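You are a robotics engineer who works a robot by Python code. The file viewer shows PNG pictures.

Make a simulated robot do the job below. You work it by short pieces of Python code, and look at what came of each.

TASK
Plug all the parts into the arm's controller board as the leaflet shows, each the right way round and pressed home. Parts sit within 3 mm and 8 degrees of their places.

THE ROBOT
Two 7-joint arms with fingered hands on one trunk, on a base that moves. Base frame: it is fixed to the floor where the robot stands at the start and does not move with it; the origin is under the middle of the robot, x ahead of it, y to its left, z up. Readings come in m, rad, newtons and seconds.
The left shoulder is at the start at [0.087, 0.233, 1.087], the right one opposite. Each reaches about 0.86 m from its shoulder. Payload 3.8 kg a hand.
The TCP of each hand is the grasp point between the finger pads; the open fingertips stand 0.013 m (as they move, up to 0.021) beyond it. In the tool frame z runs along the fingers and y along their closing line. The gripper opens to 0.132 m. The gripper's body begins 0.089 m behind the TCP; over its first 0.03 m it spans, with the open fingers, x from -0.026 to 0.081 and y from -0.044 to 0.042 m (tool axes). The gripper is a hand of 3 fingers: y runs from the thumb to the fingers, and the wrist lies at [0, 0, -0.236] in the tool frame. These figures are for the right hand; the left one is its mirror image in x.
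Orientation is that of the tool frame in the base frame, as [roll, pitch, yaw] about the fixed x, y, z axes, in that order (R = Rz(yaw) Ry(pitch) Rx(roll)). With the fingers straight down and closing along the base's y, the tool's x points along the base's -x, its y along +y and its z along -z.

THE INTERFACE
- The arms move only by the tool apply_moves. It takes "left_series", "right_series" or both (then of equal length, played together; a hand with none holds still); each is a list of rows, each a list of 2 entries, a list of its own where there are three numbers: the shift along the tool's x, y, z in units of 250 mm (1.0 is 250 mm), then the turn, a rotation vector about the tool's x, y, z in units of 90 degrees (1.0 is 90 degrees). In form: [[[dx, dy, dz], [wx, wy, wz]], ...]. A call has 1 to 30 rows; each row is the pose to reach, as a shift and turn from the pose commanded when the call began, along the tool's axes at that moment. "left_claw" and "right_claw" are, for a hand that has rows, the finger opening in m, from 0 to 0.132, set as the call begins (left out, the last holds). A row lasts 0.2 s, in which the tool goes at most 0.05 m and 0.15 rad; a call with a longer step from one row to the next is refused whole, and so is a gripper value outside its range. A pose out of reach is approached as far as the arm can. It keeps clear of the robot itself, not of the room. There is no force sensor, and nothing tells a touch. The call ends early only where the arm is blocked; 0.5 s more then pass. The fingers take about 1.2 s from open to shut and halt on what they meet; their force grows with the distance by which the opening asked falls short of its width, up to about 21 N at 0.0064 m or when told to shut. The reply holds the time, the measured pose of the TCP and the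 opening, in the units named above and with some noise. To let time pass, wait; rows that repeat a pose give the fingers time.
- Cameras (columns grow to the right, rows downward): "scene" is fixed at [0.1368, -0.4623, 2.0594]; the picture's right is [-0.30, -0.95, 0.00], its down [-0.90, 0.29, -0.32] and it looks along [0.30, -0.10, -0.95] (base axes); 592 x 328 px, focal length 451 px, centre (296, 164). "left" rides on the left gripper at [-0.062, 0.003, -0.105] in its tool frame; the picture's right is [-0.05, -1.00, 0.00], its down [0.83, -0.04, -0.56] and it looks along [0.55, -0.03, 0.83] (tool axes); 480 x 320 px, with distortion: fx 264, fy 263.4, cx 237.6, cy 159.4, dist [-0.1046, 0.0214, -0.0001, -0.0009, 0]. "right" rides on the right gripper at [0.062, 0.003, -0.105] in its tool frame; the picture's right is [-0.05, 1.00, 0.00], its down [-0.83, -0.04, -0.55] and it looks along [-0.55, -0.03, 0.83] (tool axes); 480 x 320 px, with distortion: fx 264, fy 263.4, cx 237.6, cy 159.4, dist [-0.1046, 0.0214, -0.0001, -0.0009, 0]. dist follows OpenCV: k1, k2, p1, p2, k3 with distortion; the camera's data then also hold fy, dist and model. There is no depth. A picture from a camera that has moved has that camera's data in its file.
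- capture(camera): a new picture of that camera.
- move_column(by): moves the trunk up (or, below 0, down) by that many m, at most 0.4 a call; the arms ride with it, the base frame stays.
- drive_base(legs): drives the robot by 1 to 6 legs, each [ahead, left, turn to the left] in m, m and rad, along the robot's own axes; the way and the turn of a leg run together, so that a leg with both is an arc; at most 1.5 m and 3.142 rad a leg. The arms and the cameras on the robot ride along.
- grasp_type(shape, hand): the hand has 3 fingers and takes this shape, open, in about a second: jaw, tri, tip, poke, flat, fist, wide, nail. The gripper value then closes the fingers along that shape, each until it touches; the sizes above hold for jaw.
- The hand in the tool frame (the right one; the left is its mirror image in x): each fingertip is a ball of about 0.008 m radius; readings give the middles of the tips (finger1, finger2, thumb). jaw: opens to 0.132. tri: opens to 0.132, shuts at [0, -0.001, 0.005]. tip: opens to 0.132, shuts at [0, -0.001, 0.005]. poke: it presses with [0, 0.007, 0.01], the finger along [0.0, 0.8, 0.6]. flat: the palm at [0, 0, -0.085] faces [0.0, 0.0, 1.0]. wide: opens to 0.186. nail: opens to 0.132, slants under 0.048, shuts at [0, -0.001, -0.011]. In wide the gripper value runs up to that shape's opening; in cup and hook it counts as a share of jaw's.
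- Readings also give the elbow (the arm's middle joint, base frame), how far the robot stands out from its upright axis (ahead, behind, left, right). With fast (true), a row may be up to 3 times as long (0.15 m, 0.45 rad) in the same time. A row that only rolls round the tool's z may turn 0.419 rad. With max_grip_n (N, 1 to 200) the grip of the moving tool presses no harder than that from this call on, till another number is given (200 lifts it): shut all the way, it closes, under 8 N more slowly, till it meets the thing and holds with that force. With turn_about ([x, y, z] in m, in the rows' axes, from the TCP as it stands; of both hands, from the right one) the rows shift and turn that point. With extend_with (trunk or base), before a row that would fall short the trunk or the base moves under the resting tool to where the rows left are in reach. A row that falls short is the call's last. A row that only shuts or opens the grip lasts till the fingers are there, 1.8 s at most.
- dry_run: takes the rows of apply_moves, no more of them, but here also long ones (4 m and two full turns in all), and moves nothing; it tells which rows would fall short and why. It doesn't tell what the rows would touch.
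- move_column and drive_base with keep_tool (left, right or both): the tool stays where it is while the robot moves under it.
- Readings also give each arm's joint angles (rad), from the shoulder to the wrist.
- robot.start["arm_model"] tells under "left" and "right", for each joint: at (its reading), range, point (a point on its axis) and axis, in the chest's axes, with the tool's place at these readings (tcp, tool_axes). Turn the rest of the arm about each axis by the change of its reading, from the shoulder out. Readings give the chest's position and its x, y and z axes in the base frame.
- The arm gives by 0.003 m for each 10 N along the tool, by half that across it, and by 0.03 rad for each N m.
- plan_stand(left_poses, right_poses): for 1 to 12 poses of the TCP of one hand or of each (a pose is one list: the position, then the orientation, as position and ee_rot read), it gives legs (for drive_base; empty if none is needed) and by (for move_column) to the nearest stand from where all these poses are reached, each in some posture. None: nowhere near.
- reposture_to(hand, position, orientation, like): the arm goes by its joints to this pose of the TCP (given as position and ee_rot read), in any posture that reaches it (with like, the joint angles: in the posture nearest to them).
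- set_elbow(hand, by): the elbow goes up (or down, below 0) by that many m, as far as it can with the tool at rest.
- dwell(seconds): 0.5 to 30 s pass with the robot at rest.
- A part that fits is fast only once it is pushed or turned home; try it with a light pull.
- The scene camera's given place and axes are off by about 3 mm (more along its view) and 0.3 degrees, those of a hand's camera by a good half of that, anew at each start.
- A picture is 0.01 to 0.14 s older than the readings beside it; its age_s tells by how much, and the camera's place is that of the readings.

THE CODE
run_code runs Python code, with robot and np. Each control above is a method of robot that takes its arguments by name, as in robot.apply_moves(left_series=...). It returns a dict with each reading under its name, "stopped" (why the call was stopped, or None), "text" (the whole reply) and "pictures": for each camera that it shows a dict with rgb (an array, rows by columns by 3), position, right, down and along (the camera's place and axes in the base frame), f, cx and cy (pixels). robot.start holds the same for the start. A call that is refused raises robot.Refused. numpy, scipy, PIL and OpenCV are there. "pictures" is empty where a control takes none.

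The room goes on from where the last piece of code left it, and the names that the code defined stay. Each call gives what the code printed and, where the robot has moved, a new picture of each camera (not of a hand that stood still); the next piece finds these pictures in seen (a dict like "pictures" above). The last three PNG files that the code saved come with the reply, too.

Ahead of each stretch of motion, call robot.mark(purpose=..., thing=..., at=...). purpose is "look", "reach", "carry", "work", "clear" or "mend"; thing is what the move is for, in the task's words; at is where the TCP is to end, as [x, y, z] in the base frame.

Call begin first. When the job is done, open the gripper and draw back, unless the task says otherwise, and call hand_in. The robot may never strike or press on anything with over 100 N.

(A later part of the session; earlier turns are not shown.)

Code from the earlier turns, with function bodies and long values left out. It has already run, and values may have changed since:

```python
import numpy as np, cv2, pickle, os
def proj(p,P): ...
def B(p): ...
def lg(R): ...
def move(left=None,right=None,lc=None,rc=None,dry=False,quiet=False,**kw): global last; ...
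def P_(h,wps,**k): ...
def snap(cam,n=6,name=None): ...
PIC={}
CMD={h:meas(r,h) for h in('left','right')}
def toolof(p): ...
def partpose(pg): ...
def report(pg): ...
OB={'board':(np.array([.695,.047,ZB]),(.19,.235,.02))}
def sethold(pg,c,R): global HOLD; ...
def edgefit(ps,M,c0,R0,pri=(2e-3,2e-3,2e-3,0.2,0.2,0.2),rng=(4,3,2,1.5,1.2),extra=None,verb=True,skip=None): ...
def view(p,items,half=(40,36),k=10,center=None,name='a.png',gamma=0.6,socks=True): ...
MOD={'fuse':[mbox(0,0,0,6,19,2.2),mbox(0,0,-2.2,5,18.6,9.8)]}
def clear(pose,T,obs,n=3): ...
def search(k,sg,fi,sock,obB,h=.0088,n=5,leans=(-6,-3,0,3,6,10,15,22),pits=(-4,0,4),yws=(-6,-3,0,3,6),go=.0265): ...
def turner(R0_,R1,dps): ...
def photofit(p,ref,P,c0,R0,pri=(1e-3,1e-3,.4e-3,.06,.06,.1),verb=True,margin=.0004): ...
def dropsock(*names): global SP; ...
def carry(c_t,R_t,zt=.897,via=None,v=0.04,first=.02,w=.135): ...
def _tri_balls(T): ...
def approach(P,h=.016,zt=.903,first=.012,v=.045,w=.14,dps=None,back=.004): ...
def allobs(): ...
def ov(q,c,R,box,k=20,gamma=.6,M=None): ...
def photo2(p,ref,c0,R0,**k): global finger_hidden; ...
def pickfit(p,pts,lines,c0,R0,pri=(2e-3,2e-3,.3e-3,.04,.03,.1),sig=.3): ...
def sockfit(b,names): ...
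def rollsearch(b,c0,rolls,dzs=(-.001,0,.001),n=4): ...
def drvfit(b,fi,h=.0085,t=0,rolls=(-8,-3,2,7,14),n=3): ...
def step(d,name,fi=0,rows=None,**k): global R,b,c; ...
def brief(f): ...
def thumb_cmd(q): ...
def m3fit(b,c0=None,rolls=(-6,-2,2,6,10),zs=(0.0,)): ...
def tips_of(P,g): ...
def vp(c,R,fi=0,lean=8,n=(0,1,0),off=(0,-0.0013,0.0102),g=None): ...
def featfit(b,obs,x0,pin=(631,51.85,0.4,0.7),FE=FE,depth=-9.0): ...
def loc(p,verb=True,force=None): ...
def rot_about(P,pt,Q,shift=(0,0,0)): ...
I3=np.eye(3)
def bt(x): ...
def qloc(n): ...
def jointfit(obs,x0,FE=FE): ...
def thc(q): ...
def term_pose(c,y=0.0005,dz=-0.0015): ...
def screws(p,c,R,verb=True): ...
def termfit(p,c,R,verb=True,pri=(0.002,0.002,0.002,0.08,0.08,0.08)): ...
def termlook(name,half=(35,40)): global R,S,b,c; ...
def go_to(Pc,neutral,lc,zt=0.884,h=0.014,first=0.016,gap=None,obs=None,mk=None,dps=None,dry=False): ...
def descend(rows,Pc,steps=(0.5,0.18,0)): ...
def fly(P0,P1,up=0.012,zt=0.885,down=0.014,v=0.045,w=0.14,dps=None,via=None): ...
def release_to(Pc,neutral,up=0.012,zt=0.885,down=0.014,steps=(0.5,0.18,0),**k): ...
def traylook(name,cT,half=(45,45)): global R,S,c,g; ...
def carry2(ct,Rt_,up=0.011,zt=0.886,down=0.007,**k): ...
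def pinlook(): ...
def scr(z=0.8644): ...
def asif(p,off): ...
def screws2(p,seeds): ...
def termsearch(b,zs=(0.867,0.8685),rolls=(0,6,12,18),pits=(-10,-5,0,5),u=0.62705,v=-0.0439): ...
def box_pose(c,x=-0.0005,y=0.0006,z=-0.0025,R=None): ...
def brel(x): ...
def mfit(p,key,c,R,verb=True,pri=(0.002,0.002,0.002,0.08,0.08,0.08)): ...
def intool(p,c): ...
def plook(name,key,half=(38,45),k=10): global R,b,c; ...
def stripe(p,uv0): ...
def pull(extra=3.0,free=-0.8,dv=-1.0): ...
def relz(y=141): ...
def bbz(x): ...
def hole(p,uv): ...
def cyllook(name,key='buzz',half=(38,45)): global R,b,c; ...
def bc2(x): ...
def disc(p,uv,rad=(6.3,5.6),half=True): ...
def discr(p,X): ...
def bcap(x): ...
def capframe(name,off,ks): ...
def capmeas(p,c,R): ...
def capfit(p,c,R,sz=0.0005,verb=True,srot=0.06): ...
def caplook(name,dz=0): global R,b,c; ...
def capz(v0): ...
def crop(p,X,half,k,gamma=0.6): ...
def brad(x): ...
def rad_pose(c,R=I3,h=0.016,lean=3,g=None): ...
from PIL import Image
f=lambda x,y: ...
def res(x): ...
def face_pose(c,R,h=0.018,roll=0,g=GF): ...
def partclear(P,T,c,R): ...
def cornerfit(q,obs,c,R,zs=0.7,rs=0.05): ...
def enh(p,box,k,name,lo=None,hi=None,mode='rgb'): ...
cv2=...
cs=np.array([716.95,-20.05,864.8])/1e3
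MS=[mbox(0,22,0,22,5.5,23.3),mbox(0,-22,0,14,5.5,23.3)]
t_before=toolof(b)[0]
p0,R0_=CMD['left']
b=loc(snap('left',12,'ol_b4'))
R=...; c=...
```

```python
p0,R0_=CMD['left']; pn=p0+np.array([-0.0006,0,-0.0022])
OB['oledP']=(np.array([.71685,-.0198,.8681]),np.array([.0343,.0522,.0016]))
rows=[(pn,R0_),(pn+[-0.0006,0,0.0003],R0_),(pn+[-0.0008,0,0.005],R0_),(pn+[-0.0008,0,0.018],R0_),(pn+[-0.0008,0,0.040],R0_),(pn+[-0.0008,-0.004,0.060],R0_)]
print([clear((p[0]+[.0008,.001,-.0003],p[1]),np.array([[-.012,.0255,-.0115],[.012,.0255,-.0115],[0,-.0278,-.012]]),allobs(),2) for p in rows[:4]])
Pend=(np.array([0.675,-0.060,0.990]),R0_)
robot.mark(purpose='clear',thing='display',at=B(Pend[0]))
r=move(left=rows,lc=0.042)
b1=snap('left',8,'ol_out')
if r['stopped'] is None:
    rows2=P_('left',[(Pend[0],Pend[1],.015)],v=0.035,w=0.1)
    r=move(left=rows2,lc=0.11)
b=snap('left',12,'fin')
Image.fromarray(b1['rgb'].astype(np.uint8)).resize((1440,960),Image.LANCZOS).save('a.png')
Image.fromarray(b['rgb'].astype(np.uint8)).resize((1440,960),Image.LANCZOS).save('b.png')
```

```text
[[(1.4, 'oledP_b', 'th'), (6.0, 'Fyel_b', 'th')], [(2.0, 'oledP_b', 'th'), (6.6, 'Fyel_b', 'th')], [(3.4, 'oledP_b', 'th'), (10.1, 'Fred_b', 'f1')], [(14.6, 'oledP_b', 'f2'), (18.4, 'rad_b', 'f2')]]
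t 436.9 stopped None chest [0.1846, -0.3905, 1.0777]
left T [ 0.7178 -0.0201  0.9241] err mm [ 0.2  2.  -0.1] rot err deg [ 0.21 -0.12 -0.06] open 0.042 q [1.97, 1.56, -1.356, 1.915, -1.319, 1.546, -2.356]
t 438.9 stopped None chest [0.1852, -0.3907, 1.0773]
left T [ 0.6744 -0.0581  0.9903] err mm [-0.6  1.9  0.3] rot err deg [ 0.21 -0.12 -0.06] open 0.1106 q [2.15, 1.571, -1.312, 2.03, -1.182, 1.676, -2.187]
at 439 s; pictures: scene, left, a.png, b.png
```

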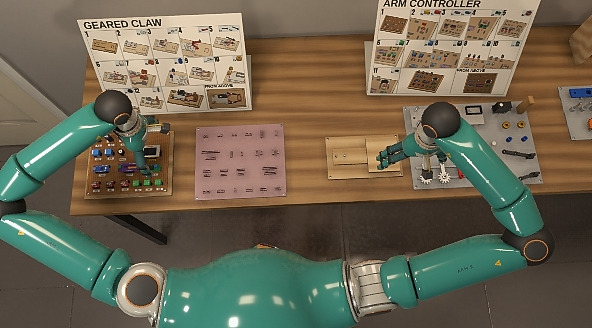

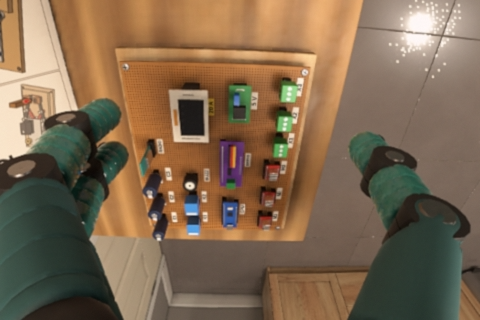

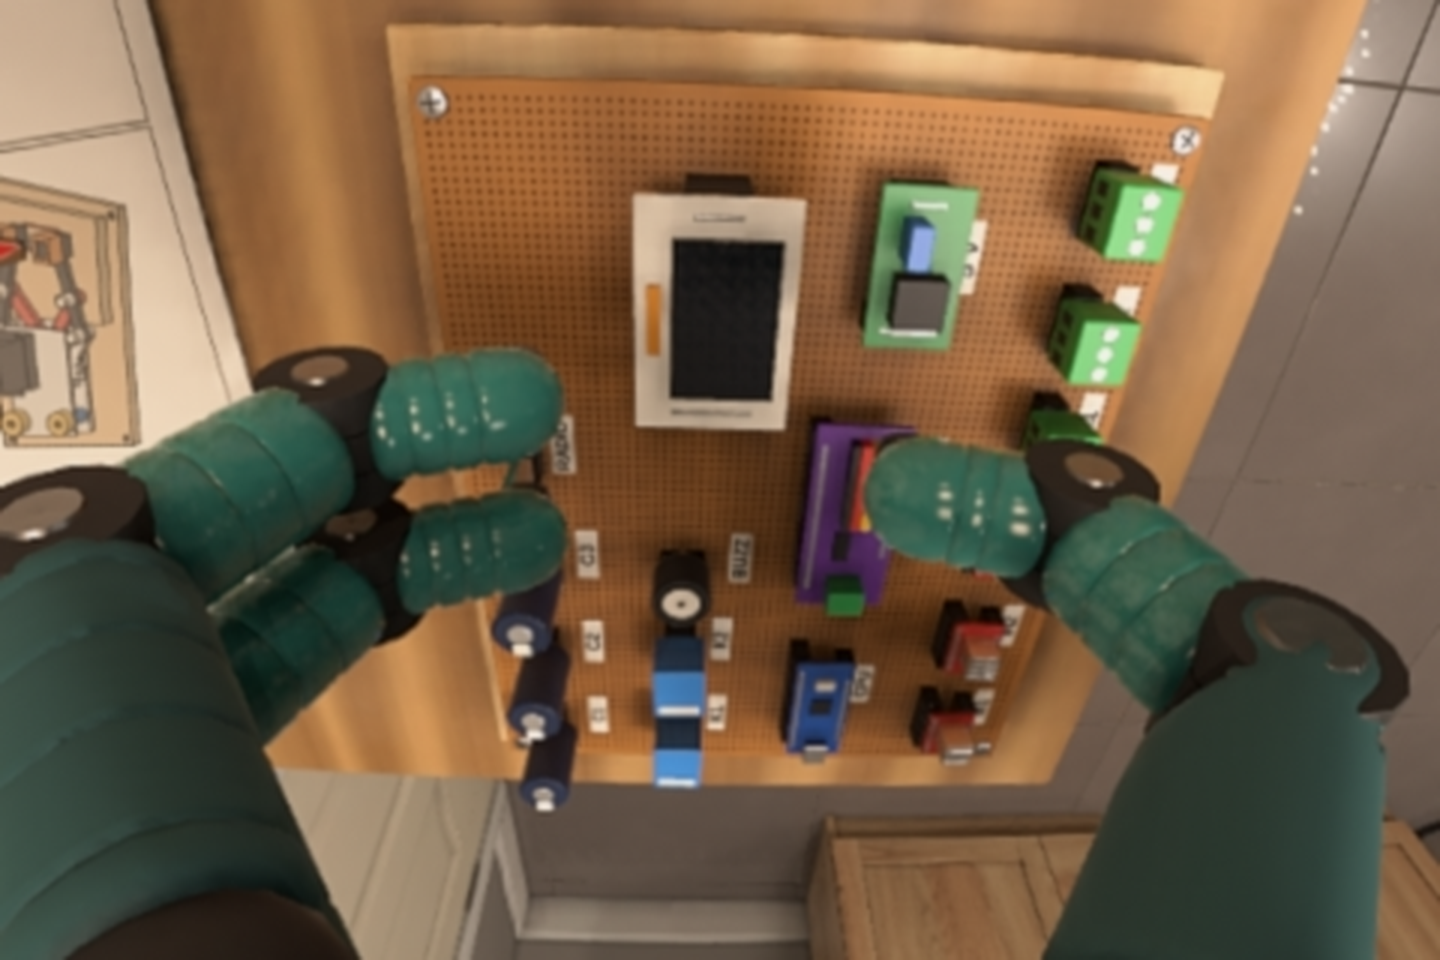

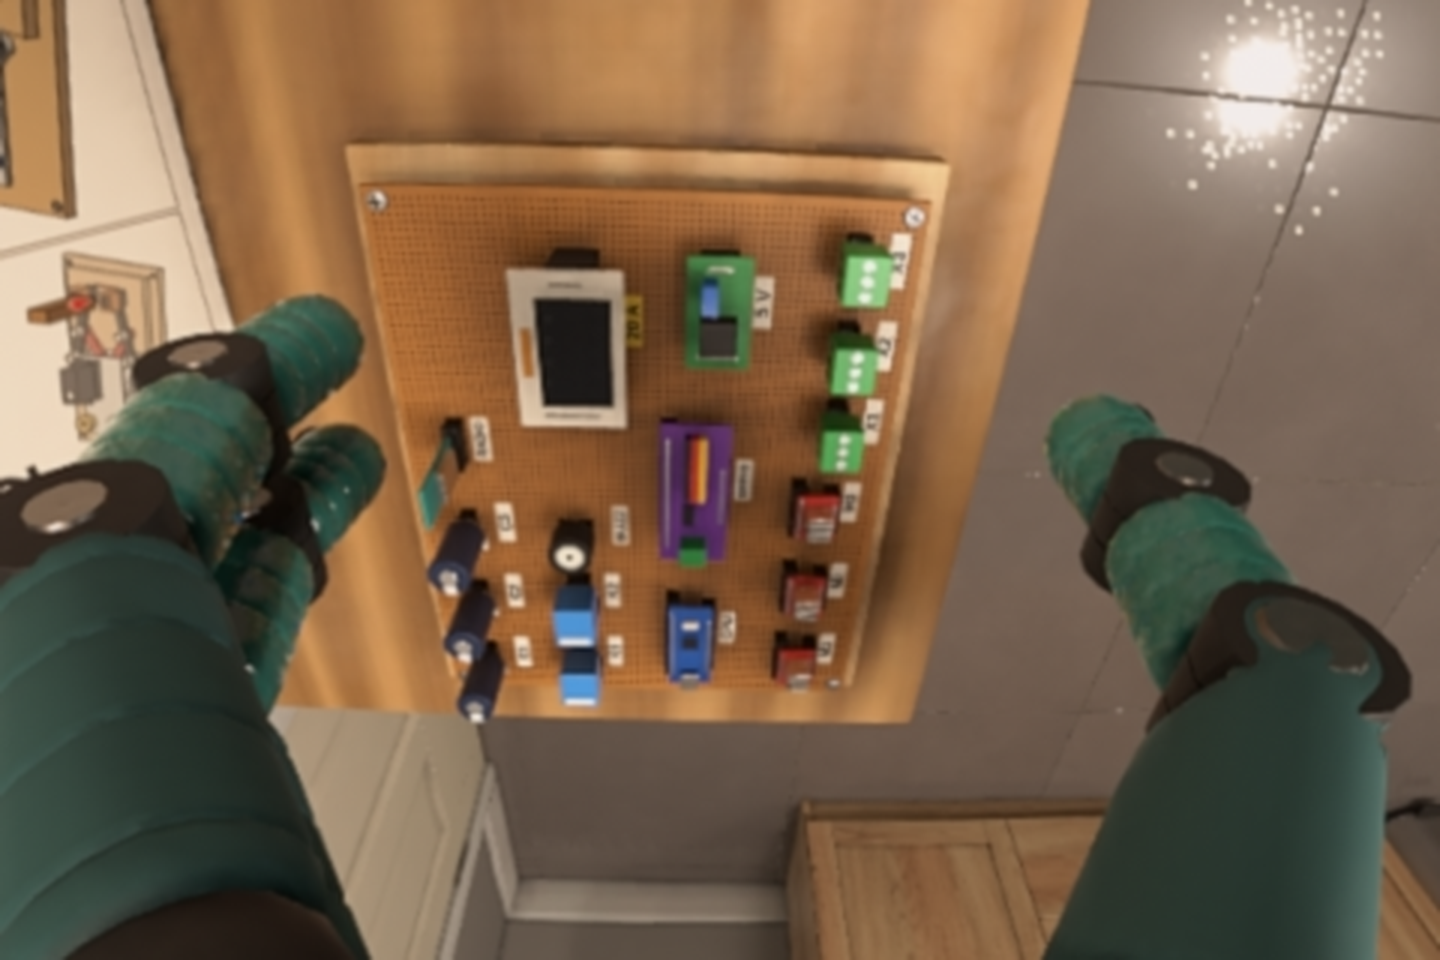

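```python
p=loc(PIC['ol_out'])
try: pf=loc(PIC['fin'])
except Exception as e: print(e); pf=asif(PIC['fin'],(0.5,1,-0.3))
exp={'oled':('oled',(716.9,-19.9,868.1)),'radio':('radio',(765.1,27.9,884.5)),'5V':('5V',(671.2,-27.9,854.1)),'servo':('servo',(677.2,43.1,854.1)),'cpu':('cpu',(677.3,119.9,854.1)),
 'X1':('term',(627.1,16.1,863.6)),'X2':('term',(627.1,-13.9,863.6)),'X3':('term',(627.1,-43.9,863.6)),'M1':('drv',(631.2,131.8,853.7)),'M2':('drv',(631,91.8,853.6)),'M3':('drv',(631,51.8,853.5)),
 'K1':('relay',(723.1,135.9,865.4)),'K2':('relay',(723.1,100,865.4)),'buzz':('buzz',(722.9,66.2,862.2)),'C1':('cap',(765.1,138,875)),'C2':('cap',(765.1,102,875)),'C3':('cap',(765.1,65.9,875))}
items=[]
for k,(m,c0) in exp.items():
    c0=np.array(c0)/1e3; items.append((MOD[m],c0,I3,(255,0,0)))
    cc,RR=edgefit([p,pf],MOD[m],c0,I3,pri=(0.001,0.001,0.002,0.05,0.05,0.05),rng=(2,1.5,1.2),verb=False)[:2]
    print(k,np.round((cc-c0)*1e3,1),np.round(np.degrees(lg(RR)),1))
view(pf,items,half=(95,95),k=6,name='a.png',socks=False,center=np.array([.70,.025,.855]))
for nm in ['R0','L1','R1','A1','A2','A3','B1','B2','T1']:
    print(nm,np.round(PIC[nm]['position'],2),np.round(PIC[nm]['along'],2))
```

```text
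cell 0 -1 0.041 0.042 -> kept 0 0 | tool-cmd [ 0.3   0.67 -1.56]
cell -1 -1 0.171 0.174 -> kept 0 0 | tool-cmd [ 0.54  0.15 -0.71]
oled [ 0.1 -0.2  0.3] [ 0.8 -0.6 -0. ]
radio [-0.7  0.7 -0. ] [ 0.4 -1.6 -1.7]
5V [-0.2 -0.3 -0.4] [-0.   1.1  0.3]
servo [-0.1 -0.3 -0.8] [-0.3  1.1  0.2]
cpu [-0.4  0.4 -0.7] [ 0.  -0.6  0.2]
X1 [0.1 0.1 0.1] [0.8 0.1 1.8]
X2 [-0.1 -0.4  0.3] [0.8 0.1 0.4]
X3 [ 0.1 -0.5  0.3] [-2. -0.  0.]
M1 [-0.   0.1  0.4] [-0.2 -2.1  1.6]
M2 [ 0.4 -0.2 -0.4] [2.7 2.3 0.6]
M3 [0.2 0.1 0.6] [ 1.9 -1.2 -0.2]
K1 [ 0.1 -0.5  0.1] [ 2.7 -0.5 -0.4]
K2 [ 0.1 -0.5  0.2] [3.1 0.1 0.9]
buzz [ 0.  -0.5  0.2] [ 2.5 -0.5  0. ]
C1 [ 0.2 -0.3 -0.2] [ 4.  -0.5 -0.1]
C2 [-0.3 -0.2  0.1] [ 2.2 -1.2 -0.8]
C3 [-0.2  0.2  0.9] [ 1.4 -1.4 -0.5]
box (114, 56) k 6
R0 [ 0.36 -0.29  1.17] [ 0.54  0.12 -0.83]
L1 [ 0.74 -0.37  1.14] [-0.55 -0.03 -0.83]
R1 [ 0.51 -0.7   1.17] [ 0.56 -0.03 -0.83]
A1 [ 0.73 -0.85  1.06] [ 0.86 -0.04 -0.5 ]
A2 [ 0.77 -0.92  0.97] [ 0.86 -0.04 -0.5 ]
A3 [ 0.78 -0.73  1.02] [ 0.87 -0.04 -0.5 ]
B1 [ 0.69 -0.02  1.04] [ 0.   -0.21 -0.98]
B2 [0.69 0.09 1.04] [ 0.   -0.21 -0.98]
T1 [ 0.69 -0.22  1.04] [-0.   -0.21 -0.98]
at 439 s; pictures: a.png
```

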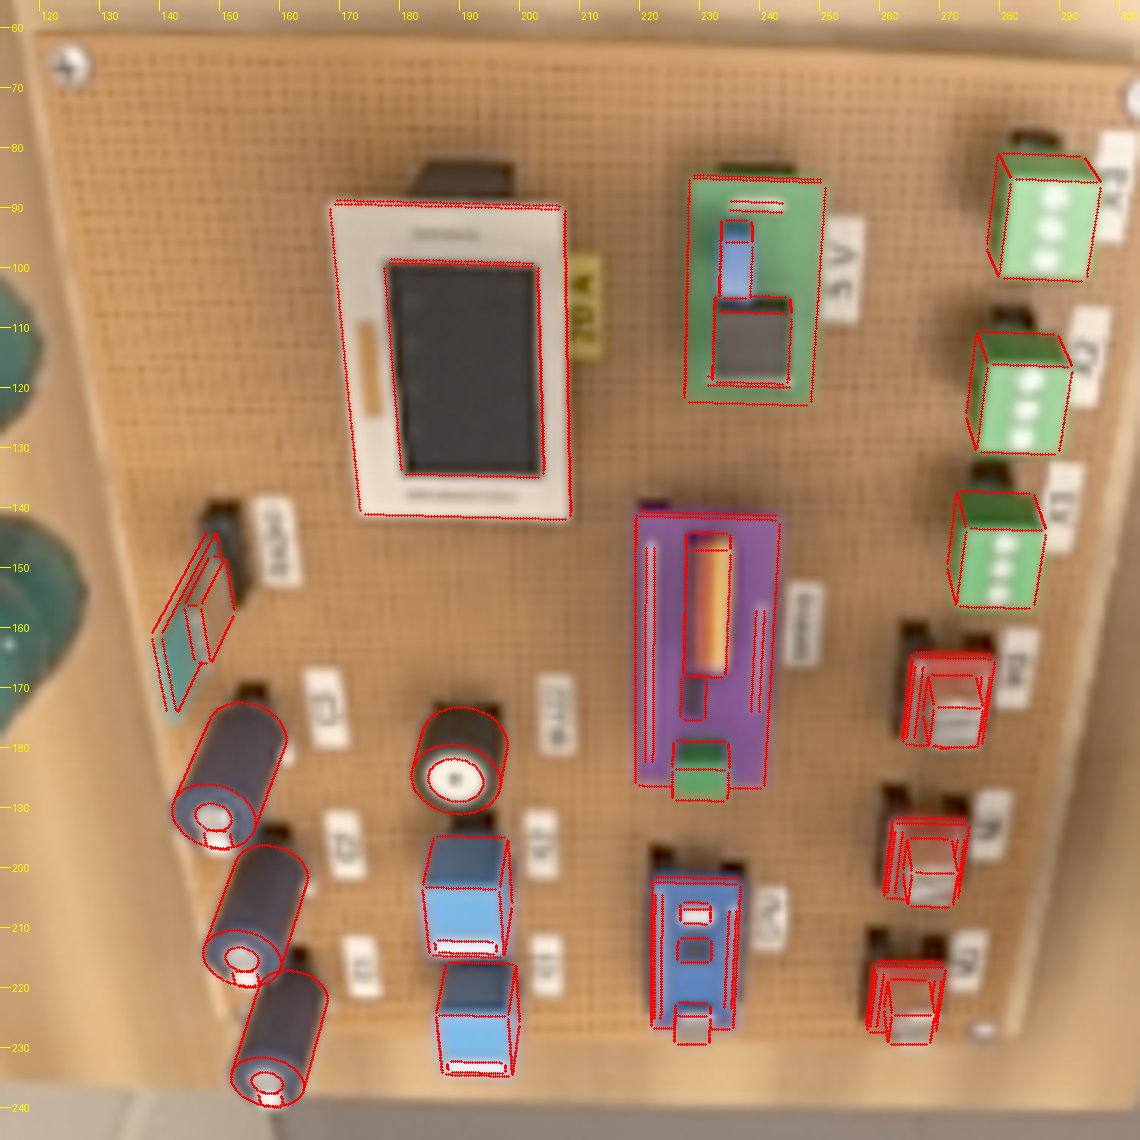

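```python
Image.fromarray(np.clip(PIC['A2']['rgb'],0,255).astype(np.uint8)).resize((1440,960),Image.LANCZOS).save('a.png')
X,Y=np.meshgrid(np.arange(815,595,-.25),np.arange(175,-105,-.25),indexing='ij')
W=np.stack([X,Y,0*X+858],-1).reshape(-1,3)/1e3; uv=proj(pf,W).reshape(X.shape+(2,)).astype(np.float32)
Image.fromarray(np.clip(cv2.remap(pf['rgb'].astype(np.float32),uv[...,0],uv[...,1],cv2.INTER_CUBIC),0,255).astype(np.uint8)).save('b.png')
Image.fromarray(robot.capture(camera='scene')['pictures']['scene']['rgb']).resize((1184,656),Image.LANCZOS).save('s.png')
```

```text
at 439 s; pictures: a.png, b.png, s.png
```

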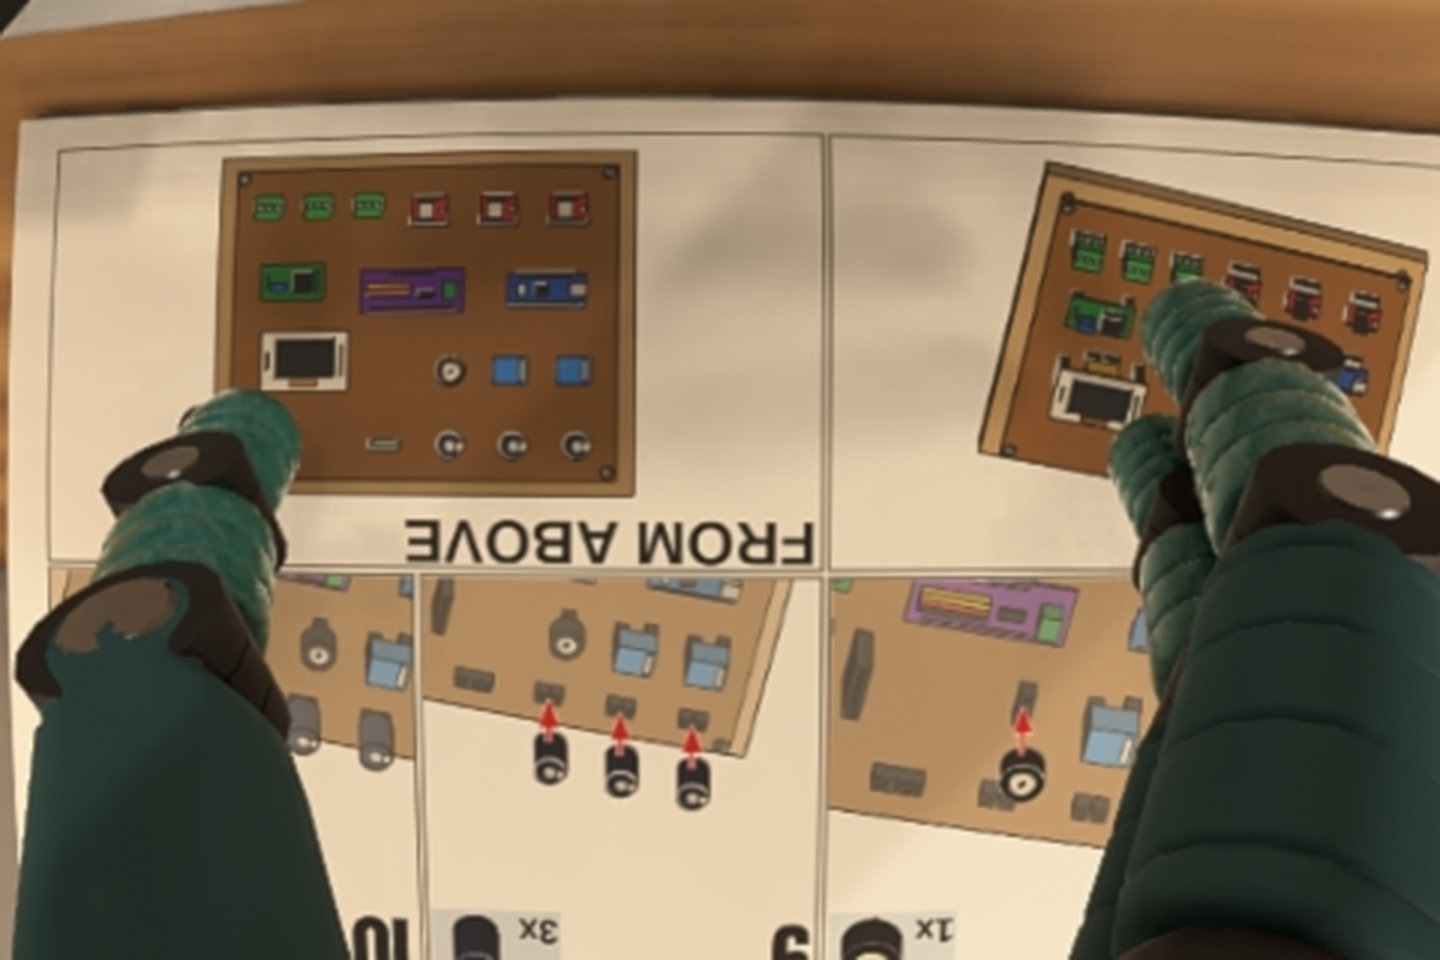

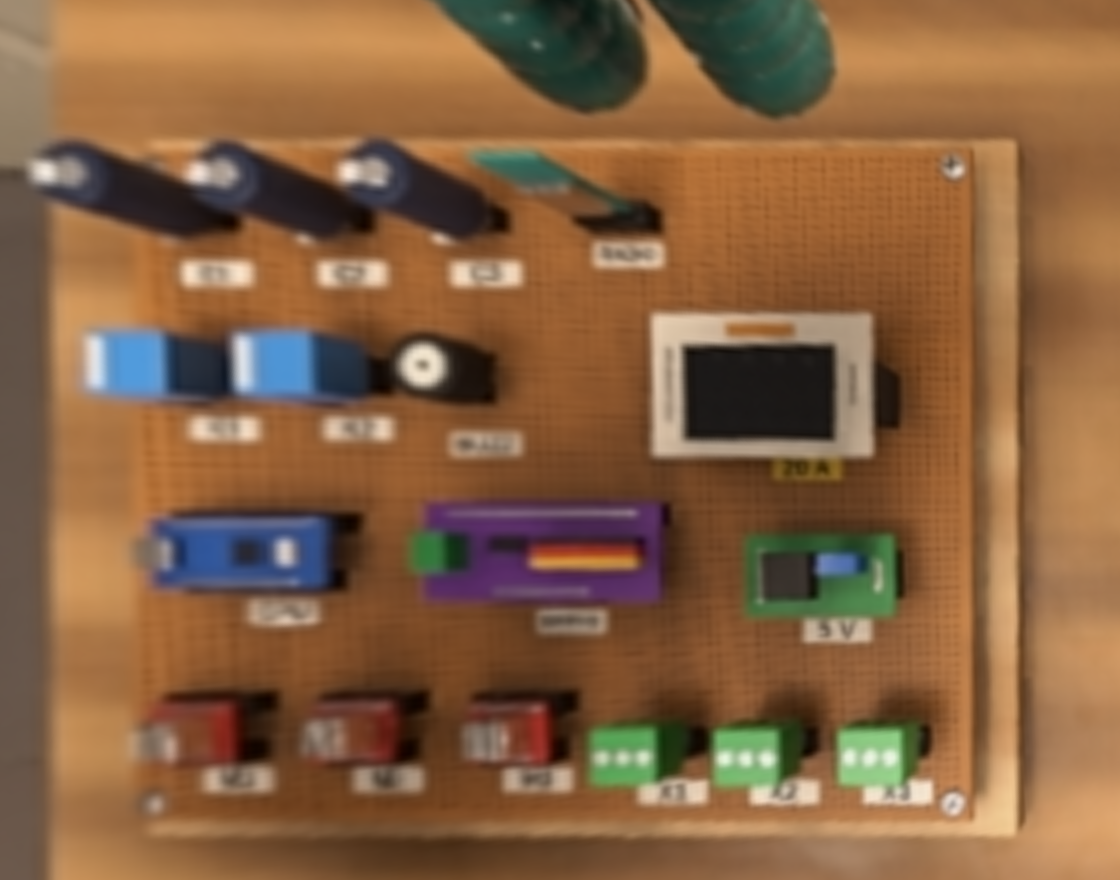

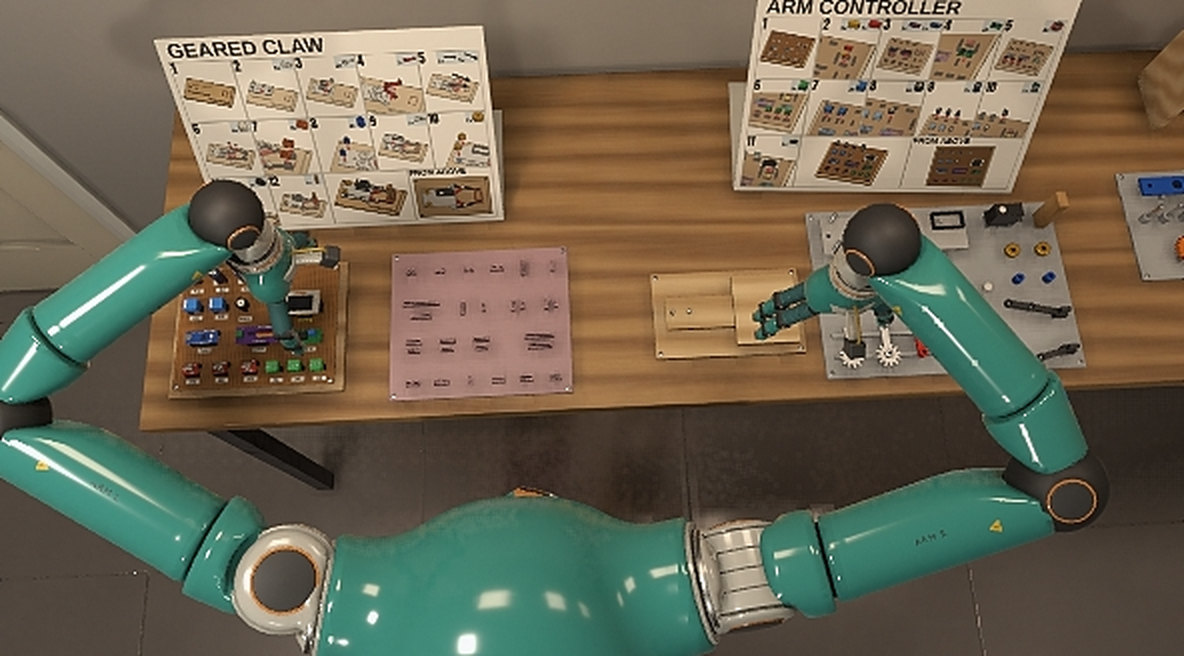

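Request:
hand_in()

```text
Handed in.
```

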